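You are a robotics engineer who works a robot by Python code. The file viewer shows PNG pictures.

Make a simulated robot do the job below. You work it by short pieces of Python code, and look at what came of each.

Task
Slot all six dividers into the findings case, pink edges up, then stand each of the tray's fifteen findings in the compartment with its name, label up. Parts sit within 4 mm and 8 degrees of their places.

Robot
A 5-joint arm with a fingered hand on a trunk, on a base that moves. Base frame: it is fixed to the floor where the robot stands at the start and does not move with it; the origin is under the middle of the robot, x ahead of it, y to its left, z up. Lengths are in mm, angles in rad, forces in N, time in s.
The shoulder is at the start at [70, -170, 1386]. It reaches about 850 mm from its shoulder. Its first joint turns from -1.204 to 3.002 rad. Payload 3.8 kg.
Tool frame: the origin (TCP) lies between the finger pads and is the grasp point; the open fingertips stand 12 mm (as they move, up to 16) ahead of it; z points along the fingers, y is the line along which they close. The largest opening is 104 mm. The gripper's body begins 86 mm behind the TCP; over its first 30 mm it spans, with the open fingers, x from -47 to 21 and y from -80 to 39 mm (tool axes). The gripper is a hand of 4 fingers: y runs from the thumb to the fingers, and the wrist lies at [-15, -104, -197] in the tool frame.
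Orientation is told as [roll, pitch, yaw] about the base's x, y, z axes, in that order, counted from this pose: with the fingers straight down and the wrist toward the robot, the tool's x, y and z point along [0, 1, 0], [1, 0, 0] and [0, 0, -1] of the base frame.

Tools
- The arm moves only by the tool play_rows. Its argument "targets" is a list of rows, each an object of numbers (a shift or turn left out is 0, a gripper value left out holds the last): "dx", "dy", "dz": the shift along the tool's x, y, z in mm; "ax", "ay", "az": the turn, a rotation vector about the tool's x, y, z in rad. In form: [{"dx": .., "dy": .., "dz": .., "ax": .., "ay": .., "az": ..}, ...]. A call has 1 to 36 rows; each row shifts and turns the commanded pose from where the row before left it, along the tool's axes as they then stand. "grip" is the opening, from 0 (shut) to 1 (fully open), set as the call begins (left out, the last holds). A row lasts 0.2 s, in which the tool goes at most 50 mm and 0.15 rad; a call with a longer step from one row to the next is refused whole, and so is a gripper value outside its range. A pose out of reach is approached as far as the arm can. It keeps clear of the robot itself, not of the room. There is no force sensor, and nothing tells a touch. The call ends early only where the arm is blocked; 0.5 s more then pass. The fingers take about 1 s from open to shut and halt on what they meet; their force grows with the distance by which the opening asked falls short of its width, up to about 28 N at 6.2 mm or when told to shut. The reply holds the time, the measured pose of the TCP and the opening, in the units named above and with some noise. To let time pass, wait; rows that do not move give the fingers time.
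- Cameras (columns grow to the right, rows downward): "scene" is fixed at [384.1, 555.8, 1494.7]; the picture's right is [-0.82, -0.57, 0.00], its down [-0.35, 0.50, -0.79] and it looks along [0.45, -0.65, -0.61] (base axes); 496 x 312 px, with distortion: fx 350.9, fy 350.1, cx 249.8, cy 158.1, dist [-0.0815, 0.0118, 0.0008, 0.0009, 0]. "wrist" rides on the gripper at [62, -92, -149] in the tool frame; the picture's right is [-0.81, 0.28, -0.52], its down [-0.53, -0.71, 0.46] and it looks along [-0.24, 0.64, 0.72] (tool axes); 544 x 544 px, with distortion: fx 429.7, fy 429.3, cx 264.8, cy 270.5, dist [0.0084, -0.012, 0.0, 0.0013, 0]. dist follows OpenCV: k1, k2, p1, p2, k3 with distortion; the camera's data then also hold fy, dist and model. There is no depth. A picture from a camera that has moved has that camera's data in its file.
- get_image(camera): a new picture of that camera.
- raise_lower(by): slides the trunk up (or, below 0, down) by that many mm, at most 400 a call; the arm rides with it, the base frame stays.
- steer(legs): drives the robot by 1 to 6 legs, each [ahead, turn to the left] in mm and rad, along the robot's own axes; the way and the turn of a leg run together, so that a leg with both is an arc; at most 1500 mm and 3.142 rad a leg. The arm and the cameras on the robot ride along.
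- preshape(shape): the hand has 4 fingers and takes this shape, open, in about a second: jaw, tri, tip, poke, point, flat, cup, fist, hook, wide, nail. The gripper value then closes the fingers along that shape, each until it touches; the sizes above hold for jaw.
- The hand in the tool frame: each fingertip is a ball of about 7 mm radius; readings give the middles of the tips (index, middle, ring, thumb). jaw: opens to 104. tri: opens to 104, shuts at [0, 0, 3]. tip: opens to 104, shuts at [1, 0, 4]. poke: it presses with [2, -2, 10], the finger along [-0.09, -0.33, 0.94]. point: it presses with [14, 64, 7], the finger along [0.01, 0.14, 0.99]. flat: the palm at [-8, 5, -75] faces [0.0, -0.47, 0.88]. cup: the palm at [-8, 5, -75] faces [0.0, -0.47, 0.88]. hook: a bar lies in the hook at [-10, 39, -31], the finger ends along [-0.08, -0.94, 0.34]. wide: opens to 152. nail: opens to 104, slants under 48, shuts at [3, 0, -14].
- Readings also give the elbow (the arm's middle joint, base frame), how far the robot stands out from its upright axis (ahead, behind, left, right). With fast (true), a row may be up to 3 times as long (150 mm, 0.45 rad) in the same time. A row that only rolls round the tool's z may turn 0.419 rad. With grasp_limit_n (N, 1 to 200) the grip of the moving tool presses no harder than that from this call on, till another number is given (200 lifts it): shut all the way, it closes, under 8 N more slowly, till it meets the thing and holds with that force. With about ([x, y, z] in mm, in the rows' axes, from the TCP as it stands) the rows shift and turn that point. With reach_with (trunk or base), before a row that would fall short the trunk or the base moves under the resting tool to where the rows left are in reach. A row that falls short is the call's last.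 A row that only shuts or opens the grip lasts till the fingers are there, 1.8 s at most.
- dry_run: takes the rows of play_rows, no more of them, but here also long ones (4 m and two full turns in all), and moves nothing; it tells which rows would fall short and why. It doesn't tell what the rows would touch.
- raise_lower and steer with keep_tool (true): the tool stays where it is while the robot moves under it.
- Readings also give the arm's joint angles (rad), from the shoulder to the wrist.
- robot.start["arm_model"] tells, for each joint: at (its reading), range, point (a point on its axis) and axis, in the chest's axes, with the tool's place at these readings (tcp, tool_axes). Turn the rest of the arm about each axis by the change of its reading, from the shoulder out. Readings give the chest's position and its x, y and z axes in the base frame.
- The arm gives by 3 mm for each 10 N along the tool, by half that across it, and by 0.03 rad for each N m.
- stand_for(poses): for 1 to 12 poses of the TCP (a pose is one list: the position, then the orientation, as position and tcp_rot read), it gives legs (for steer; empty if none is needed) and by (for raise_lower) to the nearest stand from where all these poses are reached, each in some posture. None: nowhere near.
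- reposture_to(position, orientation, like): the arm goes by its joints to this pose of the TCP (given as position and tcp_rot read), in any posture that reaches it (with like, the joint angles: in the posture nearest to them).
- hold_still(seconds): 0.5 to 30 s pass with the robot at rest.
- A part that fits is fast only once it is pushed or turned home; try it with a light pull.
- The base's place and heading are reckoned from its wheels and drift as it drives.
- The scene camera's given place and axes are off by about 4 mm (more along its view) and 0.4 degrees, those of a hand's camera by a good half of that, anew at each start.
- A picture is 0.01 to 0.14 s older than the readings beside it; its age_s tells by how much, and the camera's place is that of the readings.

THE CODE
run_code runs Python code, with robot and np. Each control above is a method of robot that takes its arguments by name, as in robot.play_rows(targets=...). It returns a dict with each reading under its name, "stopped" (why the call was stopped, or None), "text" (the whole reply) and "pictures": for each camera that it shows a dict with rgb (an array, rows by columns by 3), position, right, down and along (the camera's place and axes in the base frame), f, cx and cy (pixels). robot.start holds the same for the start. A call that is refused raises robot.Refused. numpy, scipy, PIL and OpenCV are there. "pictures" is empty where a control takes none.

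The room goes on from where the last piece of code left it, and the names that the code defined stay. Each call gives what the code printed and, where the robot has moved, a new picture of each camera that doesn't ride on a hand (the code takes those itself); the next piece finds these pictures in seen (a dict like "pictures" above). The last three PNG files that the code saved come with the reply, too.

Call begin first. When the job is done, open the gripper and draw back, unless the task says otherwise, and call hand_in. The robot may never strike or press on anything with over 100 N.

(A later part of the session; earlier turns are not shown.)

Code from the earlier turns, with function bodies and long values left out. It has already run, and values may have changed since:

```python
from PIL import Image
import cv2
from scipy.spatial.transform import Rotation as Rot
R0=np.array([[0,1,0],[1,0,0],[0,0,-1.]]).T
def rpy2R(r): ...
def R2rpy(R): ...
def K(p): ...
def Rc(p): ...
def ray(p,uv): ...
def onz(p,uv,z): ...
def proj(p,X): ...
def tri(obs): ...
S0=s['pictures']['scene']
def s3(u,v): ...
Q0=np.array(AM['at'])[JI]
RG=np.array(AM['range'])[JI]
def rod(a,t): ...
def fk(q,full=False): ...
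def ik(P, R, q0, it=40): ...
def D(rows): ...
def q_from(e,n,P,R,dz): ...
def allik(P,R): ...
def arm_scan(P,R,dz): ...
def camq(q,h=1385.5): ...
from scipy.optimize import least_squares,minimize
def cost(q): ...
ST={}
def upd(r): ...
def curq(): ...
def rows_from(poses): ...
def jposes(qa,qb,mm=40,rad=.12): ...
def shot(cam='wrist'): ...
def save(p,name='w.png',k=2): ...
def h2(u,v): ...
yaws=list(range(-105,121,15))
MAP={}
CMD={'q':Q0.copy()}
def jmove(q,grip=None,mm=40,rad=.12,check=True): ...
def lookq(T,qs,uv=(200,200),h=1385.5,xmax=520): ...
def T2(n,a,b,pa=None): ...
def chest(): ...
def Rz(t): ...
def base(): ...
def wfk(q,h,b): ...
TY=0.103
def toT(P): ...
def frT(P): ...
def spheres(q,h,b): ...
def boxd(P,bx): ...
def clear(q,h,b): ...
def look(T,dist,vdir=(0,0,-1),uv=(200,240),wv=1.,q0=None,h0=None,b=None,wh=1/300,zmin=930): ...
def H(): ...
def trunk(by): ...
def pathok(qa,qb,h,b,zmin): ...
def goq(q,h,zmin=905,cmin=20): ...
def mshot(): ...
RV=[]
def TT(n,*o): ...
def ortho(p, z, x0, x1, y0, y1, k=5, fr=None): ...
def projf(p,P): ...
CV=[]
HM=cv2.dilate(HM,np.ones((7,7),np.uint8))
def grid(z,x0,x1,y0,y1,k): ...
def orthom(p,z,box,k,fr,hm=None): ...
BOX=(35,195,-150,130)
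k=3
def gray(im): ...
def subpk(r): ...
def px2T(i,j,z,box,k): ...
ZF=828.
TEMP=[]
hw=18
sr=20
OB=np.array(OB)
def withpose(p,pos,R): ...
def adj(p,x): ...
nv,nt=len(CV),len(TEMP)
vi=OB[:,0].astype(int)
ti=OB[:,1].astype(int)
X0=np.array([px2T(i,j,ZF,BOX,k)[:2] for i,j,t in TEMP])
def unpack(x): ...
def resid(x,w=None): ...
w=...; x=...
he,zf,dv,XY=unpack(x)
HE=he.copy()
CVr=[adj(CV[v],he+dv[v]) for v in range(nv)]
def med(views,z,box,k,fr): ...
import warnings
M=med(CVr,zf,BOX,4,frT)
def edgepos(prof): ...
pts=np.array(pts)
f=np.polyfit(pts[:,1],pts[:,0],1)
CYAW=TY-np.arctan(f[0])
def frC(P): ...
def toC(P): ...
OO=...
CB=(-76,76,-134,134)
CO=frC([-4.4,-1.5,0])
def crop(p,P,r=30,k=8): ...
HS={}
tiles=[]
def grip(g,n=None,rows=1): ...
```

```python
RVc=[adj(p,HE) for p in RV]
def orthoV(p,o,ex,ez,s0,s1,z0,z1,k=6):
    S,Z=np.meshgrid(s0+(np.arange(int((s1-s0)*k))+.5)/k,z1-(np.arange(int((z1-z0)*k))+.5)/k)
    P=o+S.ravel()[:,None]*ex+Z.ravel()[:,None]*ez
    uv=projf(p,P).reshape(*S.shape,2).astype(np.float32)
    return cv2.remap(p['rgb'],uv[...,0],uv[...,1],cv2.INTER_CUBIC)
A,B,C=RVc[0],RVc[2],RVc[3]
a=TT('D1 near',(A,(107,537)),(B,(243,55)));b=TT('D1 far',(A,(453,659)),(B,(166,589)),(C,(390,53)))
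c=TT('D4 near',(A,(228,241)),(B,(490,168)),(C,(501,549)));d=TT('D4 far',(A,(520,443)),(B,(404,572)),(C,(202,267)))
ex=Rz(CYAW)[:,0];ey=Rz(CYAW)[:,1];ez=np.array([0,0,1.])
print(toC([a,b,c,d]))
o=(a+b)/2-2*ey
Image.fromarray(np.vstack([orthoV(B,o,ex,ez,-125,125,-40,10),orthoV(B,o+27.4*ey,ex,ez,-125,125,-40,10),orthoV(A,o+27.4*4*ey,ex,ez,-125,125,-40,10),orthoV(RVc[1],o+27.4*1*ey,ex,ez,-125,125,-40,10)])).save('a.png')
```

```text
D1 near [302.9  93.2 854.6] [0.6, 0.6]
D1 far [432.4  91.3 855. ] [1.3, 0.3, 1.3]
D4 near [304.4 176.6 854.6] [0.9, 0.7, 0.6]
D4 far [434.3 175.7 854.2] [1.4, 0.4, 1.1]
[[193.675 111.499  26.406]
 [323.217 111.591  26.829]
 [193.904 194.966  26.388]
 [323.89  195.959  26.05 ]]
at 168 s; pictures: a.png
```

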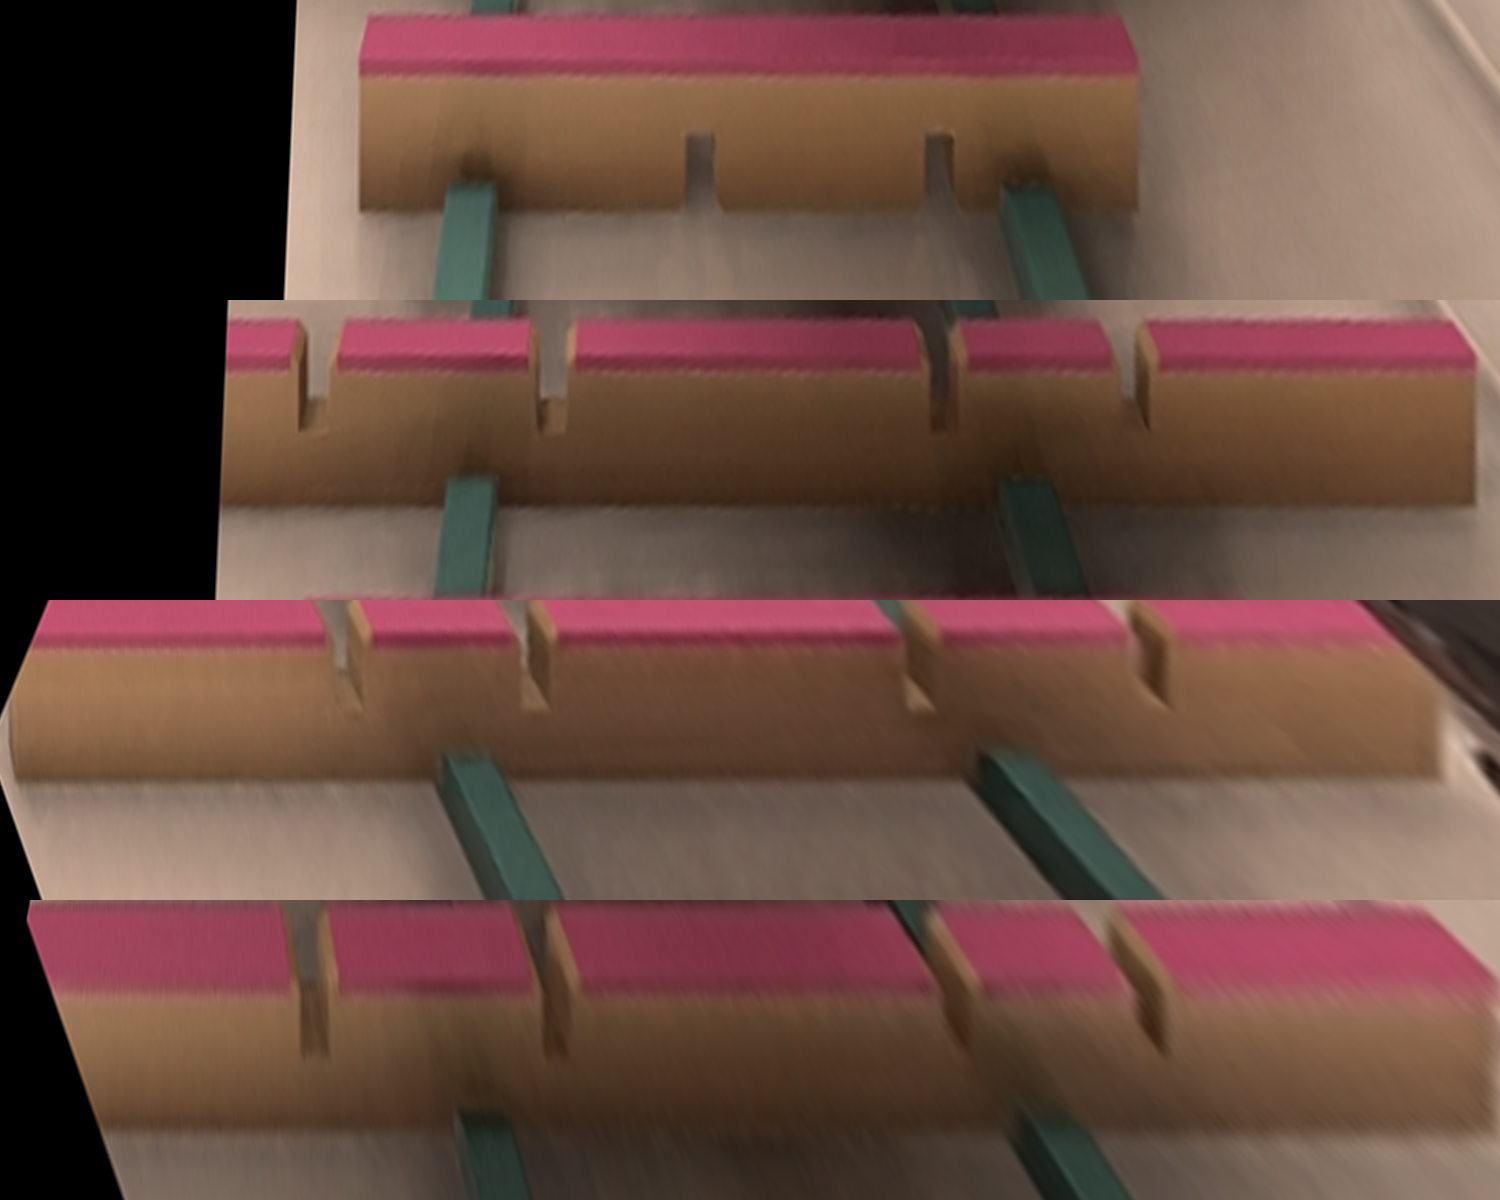

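```python
from scipy.ndimage import map_coordinates
def SE(p,R):
    T=np.eye(4);T[:3,:3]=R;T[:3,3]=p;return T
def ap(T,P): return np.asarray(P,float)@T[:3,:3].T+T[:3,3]
inv=np.linalg.inv
def dT(x): return SE(x[:3],Rot.from_rotvec(x[3:6]).as_matrix())
def camT(p): return SE(p['position'],Rc(p))
def camfromT(p,T): return withpose(p,T[:3,3],T[:3,:3])
LN=[65,33,-33,-73];SN=[8,-32]
def div_edges(kind,c,step=2.,L=None,Hh=25.,pk=2.4):
    # c: camera place in the divider's frame. returns points, tangents, outward normals, type
    L=L or(244 if kind=='L' else 130);a=L/2;sy=1 if c[1]>0 else -1;E=[]
    def seg(p0,p1,n,ty,st=step):
        p0=np.array(p0,float);p1=np.array(p1,float);l=np.linalg.norm(p1-p0);m=max(1,int(l/st))
        for t in(np.arange(m)+.5)/m:E.append((p0+(p1-p0)*t,(p1-p0)/l,np.array(n,float),ty))
    no=sorted(LN if kind=='L' else SN)
    cuts=[-a+1]+[v for n in no for v in(n-5,n+5)]+[a-1]
    spans=list(zip(cuts[::2],cuts[1::2]));full=[(-a+1,a-1)]
    side=abs(c[1])>12
    for x0,x1 in(spans if kind=='L' else full):
        seg((x0,-2*sy,0),(x1,-2*sy,0),(0,-sy,0),1)
        seg((x0,2*sy,-pk),(x1,2*sy,-pk),(0,sy,0),1)
    if side:
        for x0,x1 in(full if kind=='L' else spans): seg((x0,2*sy,-Hh),(x1,2*sy,-Hh),(0,sy,0),0)
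    for sx in(1,-1):
        vis=c[0]*sx>a
        if not vis: seg((sx*a,-1.2,0),(sx*a,1.2,0),(sx,0,0),1,.4)
        if side: seg((sx*a,-2*sy if vis else 2*sy,-4),(sx*a,-2*sy if vis else 2*sy,-Hh+2),(sx,0,0),0,1.)
    for n in no:
        sx=1 if c[0]>n else -1
        if kind=='L':
            seg((n+sx*4,-1.2,0),(n+sx*4,1.2,0),(-sx,0,0),1,.6)
        if side:
            z0,z1=(-4,-11.5) if kind=='L' else(-13.5,-22)
            seg((n+sx*2.5,2*sy,z0),(n+sx*2.5,2*sy,z1),(-sx,0,0),0,1.)
    return [np.array(v) for v in zip(*E)]
def occl(c,P,boxes):
    hit=np.zeros(len(P),bool)
    for T,hs in boxes:
        Ti=inv(T);o=ap(Ti,c);d=ap(Ti,P)-o;d[np.abs(d)<1e-9]=1e-9
        t1=(-np.array(hs)-o)/d;t2=(np.array(hs)-o)/d
        tn=np.minimum(t1,t2).max(1);tf=np.maximum(t1,t2).min(1)
        hit|=(tn<tf)&(tn<.995)&(tf>0)
    return hit
def search(p,P,Tn,N,ty,R,mask):
    uv=projf(p,P);t=projf(p,P+Tn*.5)-uv;t/=np.linalg.norm(t,axis=1)[:,None]+1e-9
    n=np.c_[-t[:,1],t[:,0]];sg=np.sign(((projf(p,P+N*.3)-uv)*n).sum(1));sg[sg==0]=1;n*=sg[:,None]
    h,w=p['rgb'].shape[:2]
    ok=(uv[:,0]>3)&(uv[:,0]<w-4)&(uv[:,1]>3)&(uv[:,1]<h-4)&(((P-p['position'])@p['along'])>20)
    if mask is not None: ok[ok]&=mask[uv[ok,1].astype(int),uv[ok,0].astype(int)]==0
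    ss=np.arange(-R-1,R+1.01,.25);im=p['rgb'].astype(np.float32);pr=0
    for off in(-.7,0,.7):
        Q=(uv[:,None]+ss[None,:,None]*n[:,None]+off*t[:,None]).astype(np.float32)
        pr=pr+cv2.remap(im,Q[...,0],Q[...,1],cv2.INTER_LINEAR,borderMode=cv2.BORDER_REPLICATE)/3
    g=pr[:,6:]-pr[:,:-6];sc=ss[3:-3]
    gm=np.linalg.norm(g,axis=2);gp=np.maximum(0,-(g@np.array([.6,-1.2,.6])))
    G=np.where((ty==1)[:,None],gp,gm)
    i=(G*np.exp(-.5*(sc/(R*.9))**2)).argmax(1);ok&=(i>1)&(i<len(sc)-2)
    idx=np.clip(i[:,None]+np.arange(-3,4),0,len(sc)-1);W=np.take_along_axis(G,idx,1);pkv=W.max(1)
    W=np.maximum(W-.5*pkv[:,None],0)+1e-9;d=(W*sc[idx]).sum(1)/W.sum(1)
    ok&=pkv>7
    return ok,uv+d[:,None]*n,n,np.minimum(pkv/25,1)
def fitpose(views,T0,edgef,sig,Rs=(8,5,3,2,2),masks=None,boxes=(),extra0=(),esig=(),pivot=None):
    # views: list of pictures (poses in the object's reference frame); returns T, info
    sig=np.array(list(sig)+list(esig),float);x=np.zeros(len(sig));ex0=np.array(extra0,float)
    masks=masks or[HM]*len(views)
    for R in Rs:
        T=T0@dT(x*sig);data=[]
        for p,m in zip(views,masks):
            c=ap(inv(T),p['position']);P,Tn,N,ty=edgef(c,*(ex0+(x*sig)[6:]))
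            Pw=ap(T,P);ok,q,n,w=search(p,Pw,Tn@T[:3,:3].T,N@T[:3,:3].T,ty,R,m)
            ok&=~occl(p['position'],Pw,boxes)
            dP=[]
            for j in range(len(ex0)):
                e=ex0+(x*sig)[6:];e[j]+=1e-4;P2=edgef(c,*e)[0];dP.append((P2-P)[ok]/1e-4 if P2.shape==P.shape else 0*P[ok])
            data.append((p,P[ok],q[ok],n[ok],w[ok],dP))
        xl=x.copy()
        def res(x,raw=False):
            T=T0@dT(x*sig);de=((x-xl)*sig)[6:]
            r=np.concatenate([((projf(p,ap(T,P+sum(a*b for a,b in zip(de,dP))))-q)*n).sum(1) for p,P,q,n,w,dP in data if len(P)]+[np.zeros(0)])
            if raw:return r
            w=np.concatenate([d[4] for d in data]);s_=max(.3,R/5)
            return np.r_[np.sign(r)*np.sqrt(np.log1p((r/s_)**2))*w*.7,x]
        o=least_squares(res,x,max_nfev=15);x=o.x
    r=res(x,True);cov=np.sqrt(np.diag(inv(o.jac.T@o.jac)))*sig
    return T0@dT(x*sig),dict(n=len(r),med=float(np.median(np.abs(r))) if len(r) else 9,inl=float((np.abs(r)<.5).mean()) if len(r) else 0,dx=x*sig,sd=cov,extra=ex0+(x*sig)[6:])
def overlay(p,items,k=2):
    im=cv2.resize(p['rgb'],None,fx=k,fy=k,interpolation=cv2.INTER_CUBIC)
    for P,col in items:
        for u,v in projf(p,P):
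            if -9<u<999 and -9<v<999: cv2.circle(im,(int((u*k+(k-1)/2)*16),int((v*k+(k-1)/2)*16)),12,col,-1,cv2.LINE_AA,4)
    return im
KIND='SLSSLS';FLIP=[1,0,0,1,1,0]
TC=SE(CO,Rz(CYAW))
DV=[TC@SE([258.5,111.5+27.9*i,26.4],Rz(np.pi*FLIP[i])) for i in range(6)]
def dbox(T,kind): return(T@SE([0,0,-12.5],np.eye(3)),[122 if kind=='L' else 65,2.3,12.8])
for i in range(6):
    for p in RVc:
        T,inf=fitpose([p],DV[i],lambda c:div_edges(KIND[i],c),[3,3,.3,.005,.002,.02],boxes=[dbox(DV[j],KIND[j]) for j in range(6) if j!=i])
        print(i,inf['n'],round(inf['med'],2),toC(T[:3,3]),inf['dx'][3:])
```

```text
0 240 0.1 [258.986 112.635  26.321] [-0.009 -0.     0.001]
0 240 0.05 [258.13  110.227  26.372] [ 0.005 -0.    -0.001]
0 236 0.27 [258.239 111.684  26.454] [0.009 0.    0.   ]
0 214 0.26 [258.422 110.684  26.384] [ 0.016 -0.    -0.003]
1 353 0.05 [258.885 140.563  26.287] [-0.008  0.001  0.001]
1 364 0.05 [258.539 138.209  26.107] [-0.01   0.002  0.   ]
1 321 0.24 [258.271 139.718  26.361] [-0.014  0.001  0.001]
1 143 0.07 [259.082 138.829  26.498] [-0.002 -0.     0.   ]
2 238 0.04 [258.744 168.487  26.409] [-0.003  0.     0.001]
2 235 0.06 [258.158 165.948  26.523] [-0.007  0.001  0.   ]
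2 237 0.27 [258.257 167.489  26.588] [-0.009 -0.     0.   ]
2 202 0.04 [259.289 166.874  26.557] [-0.005 -0.    -0.001]
3 239 0.06 [258.634 196.323  26.529] [ 0.008 -0.     0.003]
3 230 0.12 [258.134 193.783  26.424] [ 0.009 -0.001  0.001]
3 200 0.22 [258.229 195.33   26.75 ] [ 0.     0.    -0.001]
3 243 0.04 [259.212 194.808  26.852] [0.008 0.    0.   ]
4 327 0.1 [258.694 224.185  26.471] [ 0.018 -0.001  0.003]
4 232 0.12 [258.385 221.522  26.54 ] [ 0.016 -0.001  0.001]
4 315 0.26 [258.309 223.433  26.47 ] [ 0.009 -0.     0.001]
4 379 0.03 [259.084 222.872  26.638] [0.013 0.    0.   ]
5 234 0.12 [258.395 251.947  26.647] [-0.014  0.     0.004]
5 221 0.09 [258.375 249.563  26.374] [-0.012  0.001  0.003]
5 173 0.05 [258.255 251.202  26.7  ] [ 0. -0.  0.]
5 244 0.14 [259.136 250.798  26.961] [-0.013 -0.    -0.   ]
at 168 s; pictures: none, as the robot has not moved
```

```python
for i in(0,1,4):
    for p in RVc:
        T,inf=fitpose([p],DV[i],lambda c,L,Hh,pk:div_edges(KIND[i],c,L=L,Hh=Hh,pk=pk),[3,3,1,.01,.005,.02],boxes=[dbox(DV[j],KIND[j]) for j in range(6) if j!=i],extra0=[244.3 if KIND[i]=='L' else 130.3,25.1,2.4],esig=[1,1,1])
        print(i,inf['n'],round(inf['med'],2),toC(T[:3,3]),inf['dx'][3:],inf['extra'])
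p=RVc[2];it=[]
for i in range(6):
    T,inf=fitpose([p],DV[i],lambda c:div_edges(KIND[i],c),[3,3,.3,.005,.002,.02],boxes=[dbox(DV[j],KIND[j]) for j in range(6) if j!=i])
    it.append((ap(T,div_edges(KIND[i],ap(inv(T),p['position']))[0]),(0,255,255)))
Image.fromarray(overlay(p,it,4)[100:1300,300:1300]).save('a.png')
```

```text
0 236 0.05 [259.397 112.663  26.095] [-0.013 -0.001  0.001 -0.651 -0.774  0.832] [129.649  24.326   3.232]
0 240 0.03 [258.216 110.309  26.229] [ 0.006 -0.    -0.001 -0.29   0.423  0.449] [130.01   25.523   2.849]
0 236 0.03 [258.276 112.021  26.294] [ 0.004  0.001 -0.     0.054  0.833  0.74 ] [130.354  25.933   3.14 ]
0 216 0.09 [258.629 110.75   26.892] [ 0.016 -0.001 -0.001  0.837 -0.075  0.828] [131.137  25.025   3.228]
1 352 0.04 [258.967 140.607  26.126] [-0.006  0.002  0.001  0.101  0.446  0.056] [244.401  25.546   2.456]
1 365 0.04 [258.638 138.314  25.846] [-0.006  0.001 -0.    -0.22   0.496  0.113] [244.08   25.596   2.513]
1 320 0.03 [258.336 140.043  26.183] [-0.003 -0.    -0.     0.035  0.806  0.537] [244.335  25.906   2.937]
1 143 0.04 [259.06  138.836  26.903] [-0.008 -0.     0.    -0.     0.     0.855] [244.3    25.1     3.255]
4 328 0.05 [258.982 224.442  26.097] [ 0.004 -0.     0.002 -0.004  0.747  0.02 ] [244.296  25.847   2.42 ]
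4 231 0.03 [258.561 221.906  26.207] [ 0.003 -0.001  0.    -0.     0.816  0.284] [244.3    25.916   2.684]
4 316 0.03 [258.349 223.846  26.385] [ 0.004 -0.     0.001  0.172  1.326  0.509] [244.472  26.426   2.909]
4 377 0.03 [259.038 222.694  27.136] [ 0.004  0.001  0.    -0.397  0.595 -0.284] [243.903  25.695   2.116]
at 168 s; pictures: a.png
```

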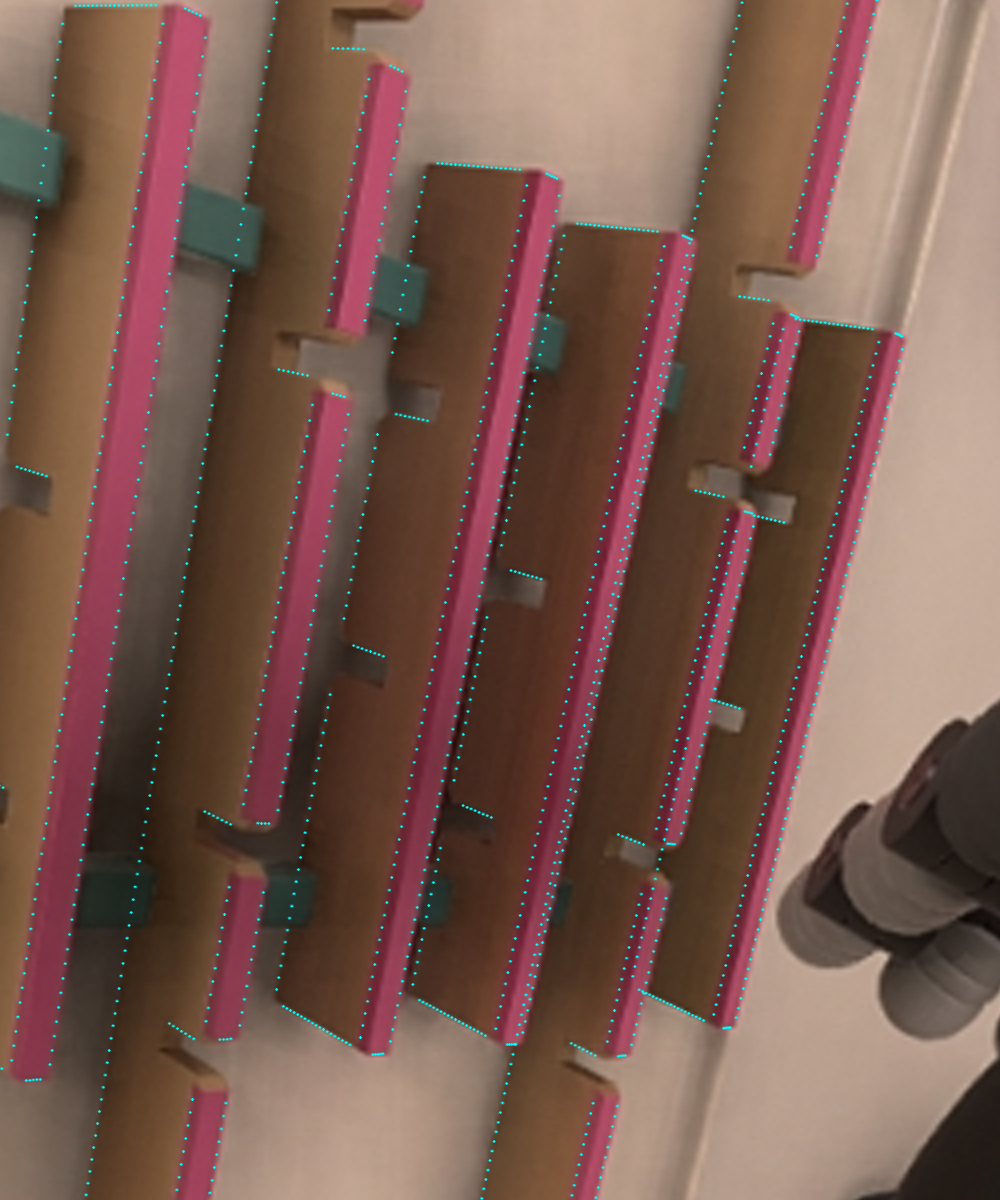

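```python
div_edges.__defaults__=(2.,None,26.,2.9)
TB=(-80,80,-140,140);TK=3
MT=med(CVr,0,TB,TK,frC)
G,sh=grid(0,*TB,TK);G=G.reshape(*sh,3)
mm=((np.abs(G[...,0])<55)&(np.abs(G[...,1])<113)).astype(np.uint8)
FP=cv2.goodFeaturesToTrack(cv2.GaussianBlur(gray(MT),(0,0),1),220,.02,14,mask=mm,blockSize=13)[:,0].astype(int)[:,::-1]
print(len(FP))
HWP=14
def settle(t=1.0): return upd(robot.hold_still(seconds=t))
def pic(t=1.0):
    if t: settle(t)
    p=adj(mshot(),HE);p['raw']=None;return p
def locC(p,TCg,mask=None,boxes=(),srs=(36,8,4),verbose=False):
    # returns the picture with its pose in the case frame
    mask=HM if mask is None else mask
    c0=camfromT(p,inv(TCg)@camT(p));c=c0;idn=lambda P:P
    for sr in srs:
        im,m=orthom(c,0,TB,TK,idn,mask);pad=sr
        mm=cv2.erode(m.astype(np.uint8),np.ones((2*HWP+3,2*HWP+3),np.uint8));im=cv2.copyMakeBorder(im,pad,pad,pad,pad,0)
        P=[];U=[]
        Pf=np.array([px2T(i,j,0,TB,TK) for i,j in FP]);hid=np.zeros(len(FP),bool)
        for dx,dy in((0,0),(4,4),(-4,4),(4,-4),(-4,-4)): hid|=occl(c['position'],Pf+[dx,dy,0.01],boxes)
        for (i,j),pf,hd in zip(FP,Pf,hid):
            if hd or not mm[i,j]:continue
            r=cv2.matchTemplate(im[i-HWP:i+HWP+2*sr+1,j-HWP:j+HWP+2*sr+1],MT[i-HWP:i+HWP+1,j-HWP:j+HWP+1],cv2.TM_CCOEFF_NORMED);a=subpk(r)
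            if a is None or a[2]<(.8 if sr>10 else .88):continue
            P.append(pf);U.append(px2T(i+a[0]-sr,j+a[1]-sr,0,TB,TK))
        if len(P)<4: return None,dict(n=len(P))
        P=np.array(P);U=np.array(U)
        if sr>10:
            M,inl=cv2.estimateAffinePartial2D(P[:,:2],U[:,:2],ransacReprojThreshold=1.2);inl=inl[:,0]>0;P=P[inl];U=U[inl]
        uv=projf(c,U)
        def mk(x):
            # planar drift of the base, then the camera's own reading noise
            return camfromT(p,SE([x[0],x[1],0],Rz(x[2]/300))@camT(c0)@dT(np.r_[x[3:6],x[6:9]/300]))
        def res(x):
            r=(projf(mk(x),P)-uv).ravel()
            return np.r_[np.sign(r)*np.sqrt(np.log1p((r/(1. if sr>10 else .15))**2))*1.5,x/[20,20,10,.7,.7,.7,.4,.4,.4]]
        if sr==srs[0]:
            x=least_squares(lambda x:np.r_[(projf(mk(x),P)-uv).ravel(),x/[20,20,10,.7,.7,.7,.4,.4,.4]],np.zeros(9),loss='soft_l1').x
        x=least_squares(res,x).x;c=mk(x)
    e=np.linalg.norm(projf(c,P)-uv,axis=1)
    return c,dict(n=len(P),med=round(float(np.median(e)),3),x=x,TC=TCg@inv(SE([x[0],x[1],0],Rz(x[2]/300))))
for v in(0,5,10,19):
    c,inf=locC(adj(CV[v],HE),TC@SE([5,-6,0],Rz(.01)));print(inf['n'],inf['med'],inf['x'],c['position']-toC(CVr[v]['position']))
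LEGS=[np.array([47,772.]),np.array([42,-980.])]
COL=np.array([[-50,145],[-50,-145],[-215,145],[-215,-145],[-50,0]])
def baseclear(b):
    Z=Rz(b[2])[:2,:2];c=toT(np.c_[COL@Z.T+b[:2],np.zeros(len(COL))]);t=toT([b[0],b[1],0])
    return min(-c[:,0].max(),np.linalg.norm(t[:2]-LEGS[0])-350,np.linalg.norm(t[:2]-LEGS[1])-350,825-t[1]-330)
def jac(q):
    p,Rr,ps,ax=fk(q,True);J=np.zeros((6,6));J[:3,:5]=np.cross(ax,p-ps).T;J[3:,:5]=300*ax.T;J[2,5]=300;return J
def stands(P,psi,top=8,cmin=30,lift=90):
    out=[]
    for yw in yaws:
        th=psi-np.radians(yw);th=(th+np.pi)%(2*np.pi)-np.pi;Z=Rz(th)
        for (x,y),so in MAP[yw].items():
            if not so:continue
            b=np.r_[(np.array(P)-Z@[x,y,0])[:2],th];bc=baseclear(b)
            if bc<40:continue
            for d,q in so:
                h=P[2]+d
                if h+lift>1480 or h<1060:continue
                mg=np.minimum(q-RG[:,0],RG[:,1]-q).min()
                if mg<.1:continue
                sv=np.linalg.svd(jac(q),compute_uv=False)[-1]
                out.append((min(mg,.3)*3+min(sv,60)/40+min(bc,120)/150,b,q,h,(x,y,yw),mg,sv,bc))
    out.sort(key=lambda t:-t[0]);res=[]
    for o in out:
        if min(clear(o[2],o[3],o[1]).values())>-25+cmin-30 :res.append(o)
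        if len(res)>=top:break
    return res
HANDS=np.array([[0,-40,-100,45],[-10,10,-90,40],[-12,-75,-155,42],[62,-92,-149,32],[-10,30,-55,25],[0,-35,-50,22]],float)
for nm,P,psi in[('pick',frC([258,195,21]),90),('pick-90',frC([258,111,21]),-90),('pl0',frC([-12,0,21]),0),('pl180',frC([-12,0,21]),180),('pl90',frC([-12,0,21]),90),('pl-90',frC([-12,0,21]),-90)]:
    print(nm)
    for o in stands(P,CYAW+np.radians(psi),3):print('  ',round(o[0],2),o[1],o[2],round(o[3]),[int(v) for v in o[4]],np.round(o[5:],2))
```

```text
142
Traceback (most recent call last):
  File "code31", line 46, in <module>
    c,inf=locC(adj(CV[v],HE),TC@SE([5,-6,0],Rz(.01)));print(inf['n'],inf['med'],inf['x'],c['position']-toC(CVr[v]['position']))
          ~~~~^^^^^^^^^^^^^^^^^^^^^^^^^^^^^^^^^^^^^^^
  File "code31", line 32, in locC
    M,inl=cv2.estimateAffinePartial2D(P[:,:2],U[:,:2],ransacReprojThreshold=1.2);inl=inl[:,0]>0;P=P[inl];U=U[inl]
          ~~~~~~~~~~~~~~~~~~~~~~~~~~~^^^^^^^^^^^^^^^^^^^^^^^^^^^^^^^^^^^^^^^^^^^
cv2.error: OpenCV(4.12.0) /io/opencv/modules/calib3d/src/ptsetreg.cpp:1108: error: (-215:Assertion failed) count >= 0 && to.checkVector(2) == count in function 'estimateAffinePartial2D'
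at 168 s; pictures: none, as the robot has not moved
```

```python
if not hasattr(cv2,'_eap'):
    cv2._eap=cv2.estimateAffinePartial2D
    cv2.estimateAffinePartial2D=lambda a,b,**k:cv2._eap(np.ascontiguousarray(a,np.float32),np.ascontiguousarray(b,np.float32),**k)
for v in(0,5,10,19):
    c,inf=locC(adj(CV[v],HE),TC@SE([5,-6,0],Rz(.01)));print(inf['n'],inf['med'],inf['x'],c['position']-toC(CVr[v]['position']))
LEGS=[np.array([47,772.]),np.array([42,-980.])]
COL=np.array([[-50,145],[-50,-145],[-215,145],[-215,-145],[-50,0]])
def baseclear(b):
    Z=Rz(b[2])[:2,:2];c=toT(np.c_[COL@Z.T+b[:2],np.zeros(len(COL))]);t=toT([b[0],b[1],0])
    return min(-c[:,0].max(),np.linalg.norm(t[:2]-LEGS[0])-350,np.linalg.norm(t[:2]-LEGS[1])-350,825-t[1]-330)
def jac(q):
    p,Rr,ps,ax=fk(q,True);J=np.zeros((6,6));J[:3,:5]=np.cross(ax,p-ps).T;J[3:,:5]=300*ax.T;J[2,5]=300;return J
HANDS=np.array([[0,-40,-100,45],[-10,10,-90,40],[-12,-75,-155,42],[62,-92,-149,32],[-10,30,-55,25],[0,-35,-50,22]],float)
def stands(P,psi,top=8,cmin=20,lift=90):
    out=[]
    for yw in yaws:
        th=psi-np.radians(yw);th=(th+np.pi)%(2*np.pi)-np.pi;Z=Rz(th)
        for (x,y),so in MAP[yw].items():
            if not so:continue
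            b=np.r_[(np.array(P)-Z@[x,y,0])[:2],th];bc=baseclear(b)
            if bc<40:continue
            for d,q in so:
                h=P[2]+d
                if h+lift>1480 or h<1060:continue
                mg=np.minimum(q-RG[:,0],RG[:,1]-q).min()
                if mg<.1:continue
                sv=np.linalg.svd(jac(q),compute_uv=False)[-1]
                out.append((min(mg,.3)*3+min(sv,60)/40+min(bc,120)/150,b,q,h,(x,y,yw),mg,sv,bc))
    out.sort(key=lambda t:-t[0]);res=[]
    for o in out:
        if min(clear(o[2],o[3],o[1]).values())>cmin:res.append(o)
        if len(res)>=top:break
    return res
for nm,P,psi in[('pick',frC([258,195,21]),90),('pick-90',frC([258,111,21]),-90),('pl0',frC([-12,0,21]),0),('pl180',frC([-12,0,21]),180),('pl90',frC([-12,0,21]),90),('pl-90',frC([-12,0,21]),-90)]:
    print(nm)
    for o in stands(P,CYAW+np.radians(psi),3):print('  ',round(o[0],2),o[1],o[2],round(o[3]),[int(v) for v in o[4]],np.round(o[5:],2))
```

```text
121 0.04 [ 3.951 -6.332  3.262  0.091  0.042 -0.159  0.238  0.068  0.159] [-0.076 -0.092 -0.022]
102 0.023 [ 4.619 -5.923  2.866  0.115 -0.064  0.617  0.301 -0.21  -0.078] [-0.366  0.054 -0.078]
122 0.024 [ 5.424 -5.292  3.227 -0.01  -0.008  0.009  0.345 -0.041  0.016] [0.224 0.195 0.185]
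120 0.03 [ 5.591 -5.984  2.918  0.014 -0.003  0.032  0.381 -0.239 -0.064] [ 0.012 -0.024  0.011]
pick
   3.2 [ 357.232 -218.042    1.397] [-0.851  2.091  1.356  0.395  1.887] 1132 [525, -500, 15] [  0.3   86.42 130.11]
   3.2 [ 328.288 -238.346    1.397] [-0.836  2.157  1.172  0.588  1.955] 1077 [550, -525, 15] [  0.32  64.34 160.99]
   3.2 [ 352.912 -242.666    1.397] [-0.835  2.166  1.279  0.481  1.964] 1094 [550, -500, 15] [  0.32  74.   136.94]
pick-90
pl0
   3.19 [ 285.093 -266.879    1.659] [-0.623  0.748  2.098 -1.614  1.979] 1348 [225, -425, -90] [  0.39  59.77 188.48]
   3.19 [ 247.138 -207.09     1.397] [-0.54   0.765  2.215 -1.639  1.729] 1307 [275, -400, -75] [  0.3   59.83 238.5 ]
   3.18 [ 287.293 -291.782    1.659] [-0.53   0.718  2.069 -1.654  1.91 ] 1344 [250, -425, -90] [  0.35  59.4  188.85]
pl180
   3.09 [ 379.605 -484.405    1.659] [-0.844  2.294  1.532  0.971  0.976] 1112 [450, -350, 90] [  0.27  66.86 116.84]
   3.09 [ 354.702 -486.606    1.659] [-0.888  2.268  1.446  1.028  0.933] 1121 [450, -375, 90] [  0.26  70.21 141.83]
   2.99 [ 329.799 -488.806    1.659] [-0.923  2.246  1.355  1.097  0.899] 1124 [450, -400, 90] [  0.23  70.14 166.83]
pl90
   3.2 [ 152.541 -503.566    2.183] [-0.833  1.105  0.682  0.545  1.512] 1358 [100, -725, -30] [  0.32  93.   257.55]
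   3.2 [ 173.008 -489.209    2.183] [-0.809  1.046  0.745  0.471  1.45 ] 1387 [100, -700, -30] [  0.34  83.76 235.71]
   3.2 [ 166.898 -524.033    2.183] [-0.849  1.145  0.75   0.484  1.555] 1352 [125, -725, -30] [  0.3   92.38 245.37]
pl-90
   3.11 [355.06  325.331   0.35 ] [-0.582  0.657  2.005 -1.692  2.128] 1374 [200, -425, -105] [  0.32  56.48 141.85]
   3.11 [378.545 333.902   0.35 ] [-0.665  0.676  2.027 -1.647  2.183] 1378 [175, -425, -105] [  0.36  56.31 124.64]
   3.07 [276.035 323.104   0.35 ] [-0.326  0.624  1.811 -1.703  1.972] 1377 [275, -450, -105] [  0.3   54.7  141.12]
at 168 s; pictures: none, as the robot has not moved
```

```python
def wrap(a): return (a+np.pi)%(2*np.pi)-np.pi
def simlegs(b,legs):
    b=np.array(b,float);out=[b.copy()]
    for d,t in legs:
        n=max(1,int(abs(d)/25+abs(t)/.06))
        for i in range(n):
            b[2]+=t/n/2;b[:2]+=d/n*np.array([np.cos(b[2]),np.sin(b[2])]);b[2]+=t/n/2;out.append(b.copy())
    return out
def tdt(a,b,rev):
    v=b[:2]-a[:2];d=np.linalg.norm(v)
    if d<4:return[[0,wrap(b[2]-a[2])]]
    th=np.arctan2(v[1],v[0])+np.pi*rev
    return[[0,wrap(th-a[2])],[-d if rev else d,0],[0,wrap(b[2]-th)]]
def plan_nav(bt,q,h):
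    a=base();bt=np.array(bt,float);c=[tdt(a,bt,r) for r in(0,1)]
    for d1 in(0,-80,-160,-260,80,160):
        for d2 in(0,80,160,260,-80,-160):
            if d1==0 and d2==0:continue
            a2=a+d1*np.array([np.cos(a[2]),np.sin(a[2]),0]);b2=bt-d2*np.array([np.cos(bt[2]),np.sin(bt[2]),0])
            for r in(0,1):c.append([[d1,0]]+tdt(a2,b2,r)+[[d2,0]])
    c=[[[float(d),float(t)] for d,t in l if abs(d)>1 or abs(t)>.004] for l in c]
    c.sort(key=lambda l:sum(abs(d)/400+abs(t)+.15 for d,t in l))
    for l in c:
        bs=simlegs(a,l)
        if min(baseclear(b) for b in bs)<min(35,baseclear(a)-3) or min(b[0] for b in bs)<-250:continue
        if min(min(clear(q,h,b).values()) for b in bs[::2])<50:continue
        return l
def nav(bt,zmin=950):
    q=curq();z=wfk(q,H(),base())[0][2]
    assert z>zmin-3,'hand low'
    l=plan_nav(bt,q,H())
    if l is None: raise RuntimeError('no way')
    if l:
        r=upd(robot.steer(legs=l))
        if r['stopped']: raise RuntimeError(r['text'])
    print('nav',np.round(l,2).tolist(),'err',base()-bt)
_jm=jmove
def jmove(q,**k):
    CMD['q']=curq();return _jm(q,**k)
_gq=goq
def goq(q,h,**k):
    CMD['q']=curq();return _gq(q,h,**k)
def solve(P,R,x0=None,b=None):
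    b=base() if b is None else b;Z=Rz(b[2]);x0=np.r_[curq(),H()] if x0 is None else x0
    return ik(Z.T@(np.array(P)-[b[0],b[1],0]),Z.T@R,x0,80)
bt=np.array([250,-120,1.659]);sc=S0['position'];sa=S0['along']
def cost(x):
    p,R=wfk(x[:5],x[5]*300,bt);v=p-R[:,2]*25-sc;d=np.linalg.norm(v);v/=d
    return np.r_[(d-330)/30,3*(v-sa),10*(R[:,1]@v),10*(R[:,2]@v),.3*(x[:5]-Q0)]
o=least_squares(cost,np.r_[Q0,1450/300],bounds=(np.r_[RG[:,0]+.1,3.5],np.r_[RG[:,1]-.1,1470/300]));print(o.x,o.cost,wfk(o.x[:5],o.x[5]*300,bt),clear(o.x[:5],o.x[5]*300,bt))
print(plan_nav(bt,Q0,1386))
xs_=o.x.copy()
```

```text
[-0.602  1.859  2.382 -1.136  2.902  4.9  ] 0.21202185672567692 (array([ 554.313,  397.794, 1254.804]), array([[-0.539,  0.786, -0.302],
       [ 0.508,  0.59 ,  0.628],
       [ 0.672,  0.185, -0.717]])) {'shelf': 305.62296092126144, 'brk1': 562.5311715733022, 'brk2': 604.0898859729388, 'wall': 521.6229609212614, 'table': 440.41610417604636, 'poster': 644.7108107068404, 'parcel': 560.1680964730605}
[[160.0, 0.0], [0.0, 0.8697699944130317], [-218.1978377876378, 0.0], [0.0, 0.19981297582563462]]
at 168 s; pictures: none, as the robot has not moved
```

```python
upd(robot.preshape(shape='tri'))
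nav(bt)
goq(xs_[:5],1470);tiles=[];HP={}
def scenepic(): return robot.get_image(camera='scene')['pictures']['scene']
def tcpT(): return SE(ST['position'],rpy2R(ST['tcp_rot']))
for g in(.6,.35,.2,.12):
    grip(g);settle();sp=scenepic();Tt=tcpT();HP['tri',g]=(sp,Tt,np.array(ST['fingertips']));print(g,ST['opening'],ST['fingertips'])
    im=orthoV(sp,Tt[:3,3],Tt[:3,1],-Tt[:3,2],-70,70,-20,110,4)
    for v in range(-60,61,10):cv2.line(im,((v+70)*4,0),((v+70)*4,520),(0,0,255) if v==0 else(0,200,255),1)
    for v in range(-10,101,10):cv2.line(im,(0,(110-v)*4),(560,(110-v)*4),(0,0,255) if v==0 else(0,200,255),1)
    tiles.append(im)
Image.fromarray(np.vstack([np.hstack(tiles[:2]),np.hstack(tiles[2:])])).save('a.png');save(sp,'b.png',3)
```

```text
nav [[160.0, 0.0], [0.0, 0.87], [-218.2, 0.0], [0.0, 0.2]] err [-0.8   -0.5   -0.012]
0.6 61.1 [[9.1, 37.6, 4.4], [-8.7, 38.2, 3.7], [-25.5, -6.2, -55.4], [0.3, -39.3, 2.3]]
0.35 37.3 [[8.8, 24.7, 4.1], [-9.4, 25.5, 4.1], [-25.4, -7.3, -56.1], [-0.1, -25.9, 2.8]]
0.2 20.6 [[9.0, 18.0, 4.2], [-9.1, 16.9, 4.0], [-25.4, -7.3, -56.1], [0.3, -17.9, 2.5]]
0.12 10.8 [[8.2, 12.9, 3.8], [-9.1, 13.2, 4.2], [-25.1, -7.2, -55.2], [-0.3, -14.6, 3.3]]
at 188 s; pictures: scene, a.png, b.png
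```

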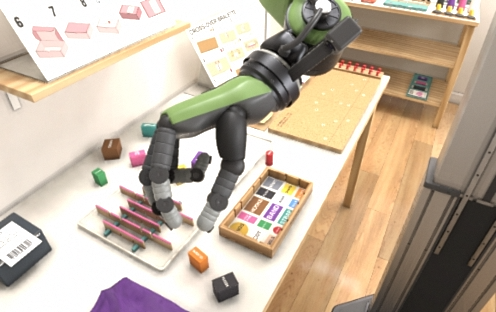

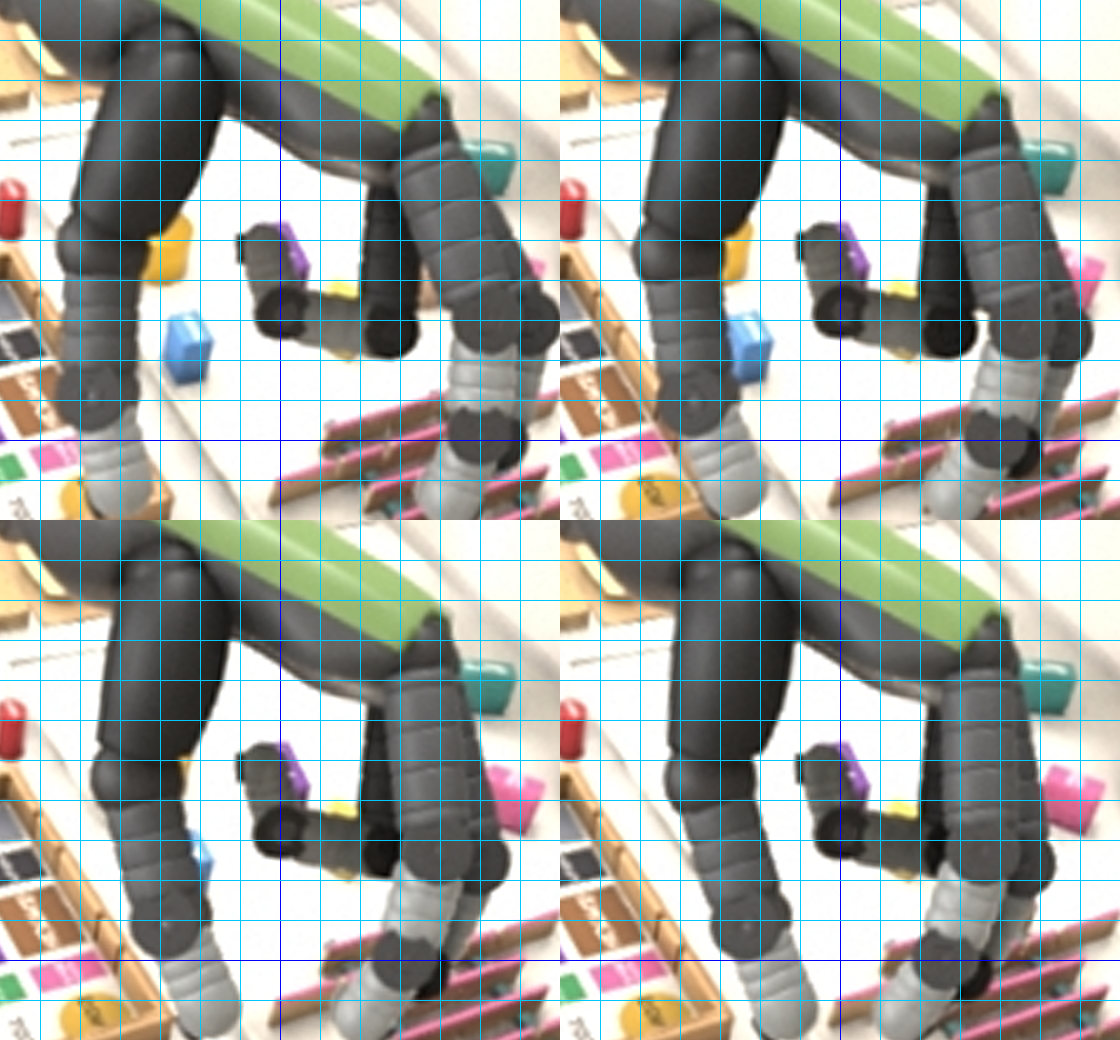

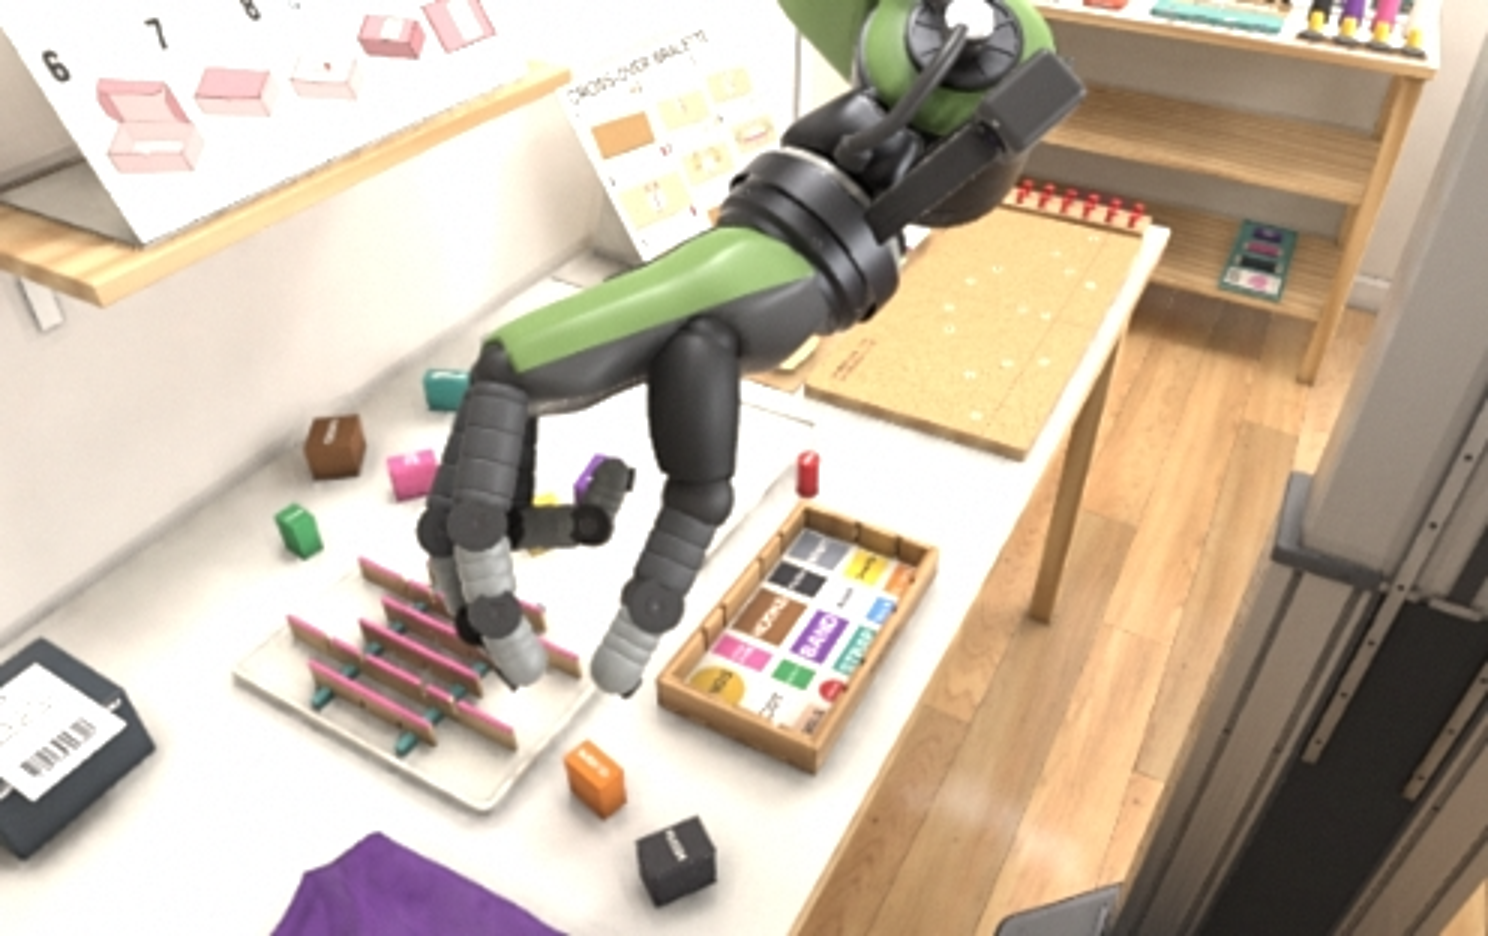

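```python
def Rx(t): return rod(np.array([1.,0,0]),t)
def Ry(t): return rod(np.array([0,1.,0]),t)
def beststand(T,lift=110,fam=None,wd=1/600,top=1,cmin=20,show=False,hmin=1130):
    P=T[:3,3];psi=np.arctan2(T[1,1],T[0,1]);b0=base();out=[]
    for yw in yaws:
        th=wrap(psi-np.radians(yw));Z=Rz(th)
        for (x,y),so in MAP[yw].items():
            if not so:continue
            b=np.r_[(P-Z@[x,y,0])[:2],th];bc=baseclear(b)
            if bc<50:continue
            for d,q in so:
                h=P[2]+d
                if h+lift>1480 or h<hmin:continue
                if fam=='out' and q[1]<1.2 or fam=='down' and q[1]>=1.2:continue
                mg=np.minimum(q-RG[:,0],RG[:,1]-q).min()
                if mg<.08:continue
                sv=np.linalg.svd(jac(q),compute_uv=False)[-1]
                out.append((min(mg,.25)*4+min(sv,70)/40+min(bc,110)/150-wd*(np.linalg.norm(b[:2]-b0[:2])+200*abs(wrap(th-b0[2])))-.05*np.abs(q-curq()).sum(),b,q,h,(int(x),int(y),yw),mg,sv,bc))
    out.sort(key=lambda t:-t[0])
    for o in out[:300]:
        x,e=solve(P,T[:3,:3],np.r_[o[2],o[3]],o[1])
        if e<.1 and np.minimum(x[:5]-RG[:,0],RG[:,1]-x[:5]).min()>.08 and hmin-20<x[5]<1485-lift and min(clear(x[:5],x[5],o[1]).values())>cmin:
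            if show:print('stand',o[1],x,o[4],np.round(o[5:],2))
            return o[1],x
    raise RuntimeError('no stand')
def up(T,dz): return SE([0,0,dz],np.eye(3))@T
def goT(T,x0=None,zmin=None,cmin=15):
    x,e=solve(T[:3,3],T[:3,:3],x0)
    assert e<.3,('ik',e,x)
    z0=wfk(curq(),H(),base())[0][2]
    goq(x[:5],x[5],zmin=(min(z0,T[2,3])-3 if zmin is None else zmin),cmin=cmin);return x
ALPHA=-0.066
def divgrasp(Td,xoff=0.,depth=2.2,psi=np.pi/2):
    yaw=np.arctan2(Td[1,0],Td[0,0]);y0=CYAW+psi;yaw=y0+((yaw+np.pi/2-y0+np.pi/2)%np.pi-np.pi/2)
    return SE(ap(Td,[xoff,0,-depth]),Rz(yaw)@R0@Rx(ALPHA))
Tg=divgrasp(DV[4]);bs,xg=beststand(Tg,show=True,fam='out')
goq(xg[:5],xg[5]+180,zmin=960)
nav(bs)
goT(up(Tg,70),xg);grip(.10)
p=pic();print(ST['opening'],ST['fingertips'],ST['position'],Tg[:3,3])
def fitrack(p,left,mask=None):
    out={}
    for i in left:
        T,inf=fitpose([p],DV[i],lambda c:div_edges(KIND[i],c),[3,3,.5,.008,.002,.02],Rs=(12,8,5,3,2,2),masks=[HM if mask is None else mask],boxes=[dbox(DV[j],KIND[j]) for j in left if j!=i])
        out[i]=T;print(i,inf['n'],round(inf['med'],2),inf['dx'],inf['sd'][:3])
    return out
o=fitrack(p,range(6))
def ovdiv(p,Ts,k=2): return overlay(p,[(ap(T,div_edges(KIND[i],ap(inv(T),p['position']))[0]),(0,255,255)) for i,T in Ts.items()],k)
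Image.fromarray(ovdiv(p,o)).save('a.png')
```

```text
stand [269.722 -98.855   1.397] [  -0.833    1.816    1.118    0.628    1.62  1162.906] (450, -600, 15) [  0.26  78.93 204.91]
Traceback (most recent call last):
  File "code33", line 43, in goq
    CMD['q']=curq();return _gq(q,h,**k)
                           ~~~^^^^^^^^^
  File "code19", line 22, in goq
    jmove(q)
    ~~~~~^^^
  File "code33", line 40, in jmove
    CMD['q']=curq();return _jm(q,**k)
                           ~~~^^^^^^^
  File "code15", line 9, in jmove
    if 'every row is in reach' not in d['text']: raise RuntimeError(d['text'])
                                                 ^^^^^^^^^^^^^^^^^^^^^^^^^^^^^
RuntimeError: would fall short: row 9, 11, 12, 13 (row 9: the arm can't take that pose from this posture; short by 12.0 mm and 0.052 rad; no clear posture reaches the last pose from here; with reach_with the robot looks for a place from which the rows are in reach)
fingertips at the last pose, as now bent (base frame): [[802.0, 385.0, 1154.0], [818.0, 391.0, 1154.0], [841.0, 374.0, 1211.0], [818.0, 363.0, 1153.0]]
at 188 s; pictures: scene
```

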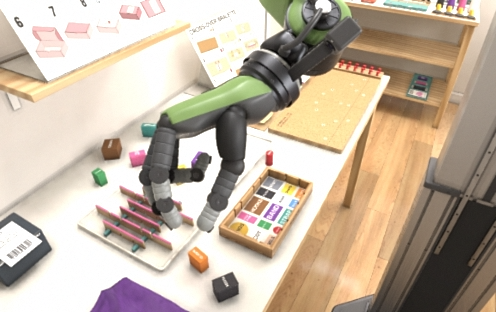

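```python
print(ST['joint angles'],ST['position'],ST['tcp_rot'],wfk(curq(),H(),base())[0],R2rpy(wfk(curq(),H(),base())[1]))
ps,rows=jposes(curq(),xg[:5]);print(len(rows))
for i in range(len(rows)):
    q=curq()+(xg[:5]-curq())*(i+1)/len(rows);print(i+1,q,np.linalg.svd(jac(q)[:,:5],compute_uv=False)[-1].round(1))
for mm_,rad in((20,.06),(30,.09)):
    ps,rows=jposes(curq(),xg[:5],mm_,rad);print(len(rows));print(robot.dry_run(targets=rows[:36])['text'])
```

```text
[-0.6, 1.864, 0.0, 2.386, 0.0, -1.147, 2.906] [560.8, 395.2, 1254.7] [0.755, -0.191, 0.627] [ 559.626  395.252 1255.662] [ 0.755 -0.192  0.626]
13
1 [-0.618  1.86   2.288 -1.01   2.807] 39.2
2 [-0.636  1.857  2.191 -0.874  2.708] 48.1
3 [-0.654  1.853  2.093 -0.737  2.609] 57.8
4 [-0.672  1.849  1.996 -0.601  2.51 ] 68.1
5 [-0.69   1.846  1.898 -0.464  2.411] 78.8
6 [-0.708  1.842  1.801 -0.328  2.312] 89.7
7 [-0.726  1.838  1.703 -0.191  2.213] 100.5
8 [-0.743  1.835  1.606 -0.054  2.115] 110.6
9 [-0.761  1.831  1.508  0.082  2.016] 119.0
10 [-0.779  1.827  1.411  0.219  1.917] 125.8
11 [-0.797  1.824  1.313  0.355  1.818] 132.0
12 [-0.815  1.82   1.215  0.492  1.719] 138.3
13 [-0.833  1.816  1.118  0.628  1.62 ] 144.8
25
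every row is in reach
fingertips at the last pose, as now bent (base frame): [[802.0, 386.0, 1154.0], [818.0, 391.0, 1154.0], [841.0, 374.0, 1212.0], [818.0, 363.0, 1153.0]]
17
would fall short: row 15 (row 15: the arm can't take that pose from this posture; short by 9.0 mm and 0.035 rad; no clear posture reaches the last pose from here; with reach_with the robot looks for a place from which the rows are in reach)
fingertips at the last pose, as now bent (base frame): [[802.0, 386.0, 1154.0], [818.0, 391.0, 1154.0], [841.0, 374.0, 1211.0], [818.0, 363.0, 1153.0]]
at 188 s; pictures: scene
```

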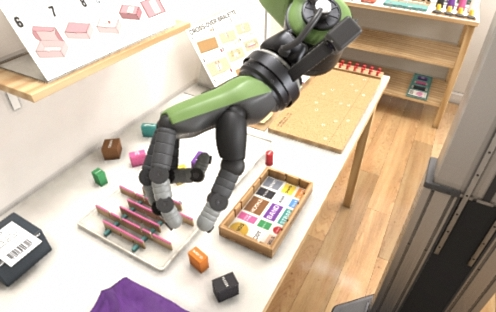

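```python
def q7(q): return [float(q[0]),float(q[1]),0.,float(q[2]),0.,float(q[3]),float(q[4])]
def repost(q):
    c,Rch=chest();p,R=fk(np.array(q));P=c+Rch@p;Rw=Rch@R
    r=upd(robot.reposture_to(position=[float(v) for v in P],orientation=[float(v) for v in R2rpy(Rw)],like=q7(q)))
    if r['stopped']: raise RuntimeError(r['text'])
    CMD['q']=np.array(q);return r
print(pathok(curq(),xg[:5],H(),base(),0))
r=repost(xg[:5]);print(r['text'],curq()-xg[:5])
settle();print(curq()-xg[:5],H(),ST['position'])
```

```text
(156.73103673057005, np.float64(1149.3249721015122))
t: 191.4
position: [812.7, 375.0, 1157.6]
tcp_rot: [0.002, -0.065, 1.907]
opening: 10.8
shape: tri
fingertips: [[8.2, 12.9, 3.8], [-9.1, 13.2, 4.2], [-25.1, -7.2, -55.2], [-0.3, -14.6, 3.3]]
joint angles: [-0.834, 1.815, 0.0, 1.122, 0.0, 0.623, 1.618]
elbow: [733.2, 69.5, 1502.4]
trunk travel left (down, up): [-924.0, 16.0]
robot x, y, heading: [249.2, -119.4, 1.646]
stands out: [503.0, 272.0, 309.0, 695.0]
chest position: [249.7, -118.6, 1469.9]
chest axes: [[-0.076, 0.9971, 0.0], [-0.9971, -0.076, 0.0003], [0.0003, 0.0, 1.0]] [-0.001 -0.001  0.004 -0.005 -0.002]
[-0.003  0.001  0.004 -0.005  0.001] 1469.9 [812.9, 375.2, 1157.6]
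at 192 s; pictures: scene
```

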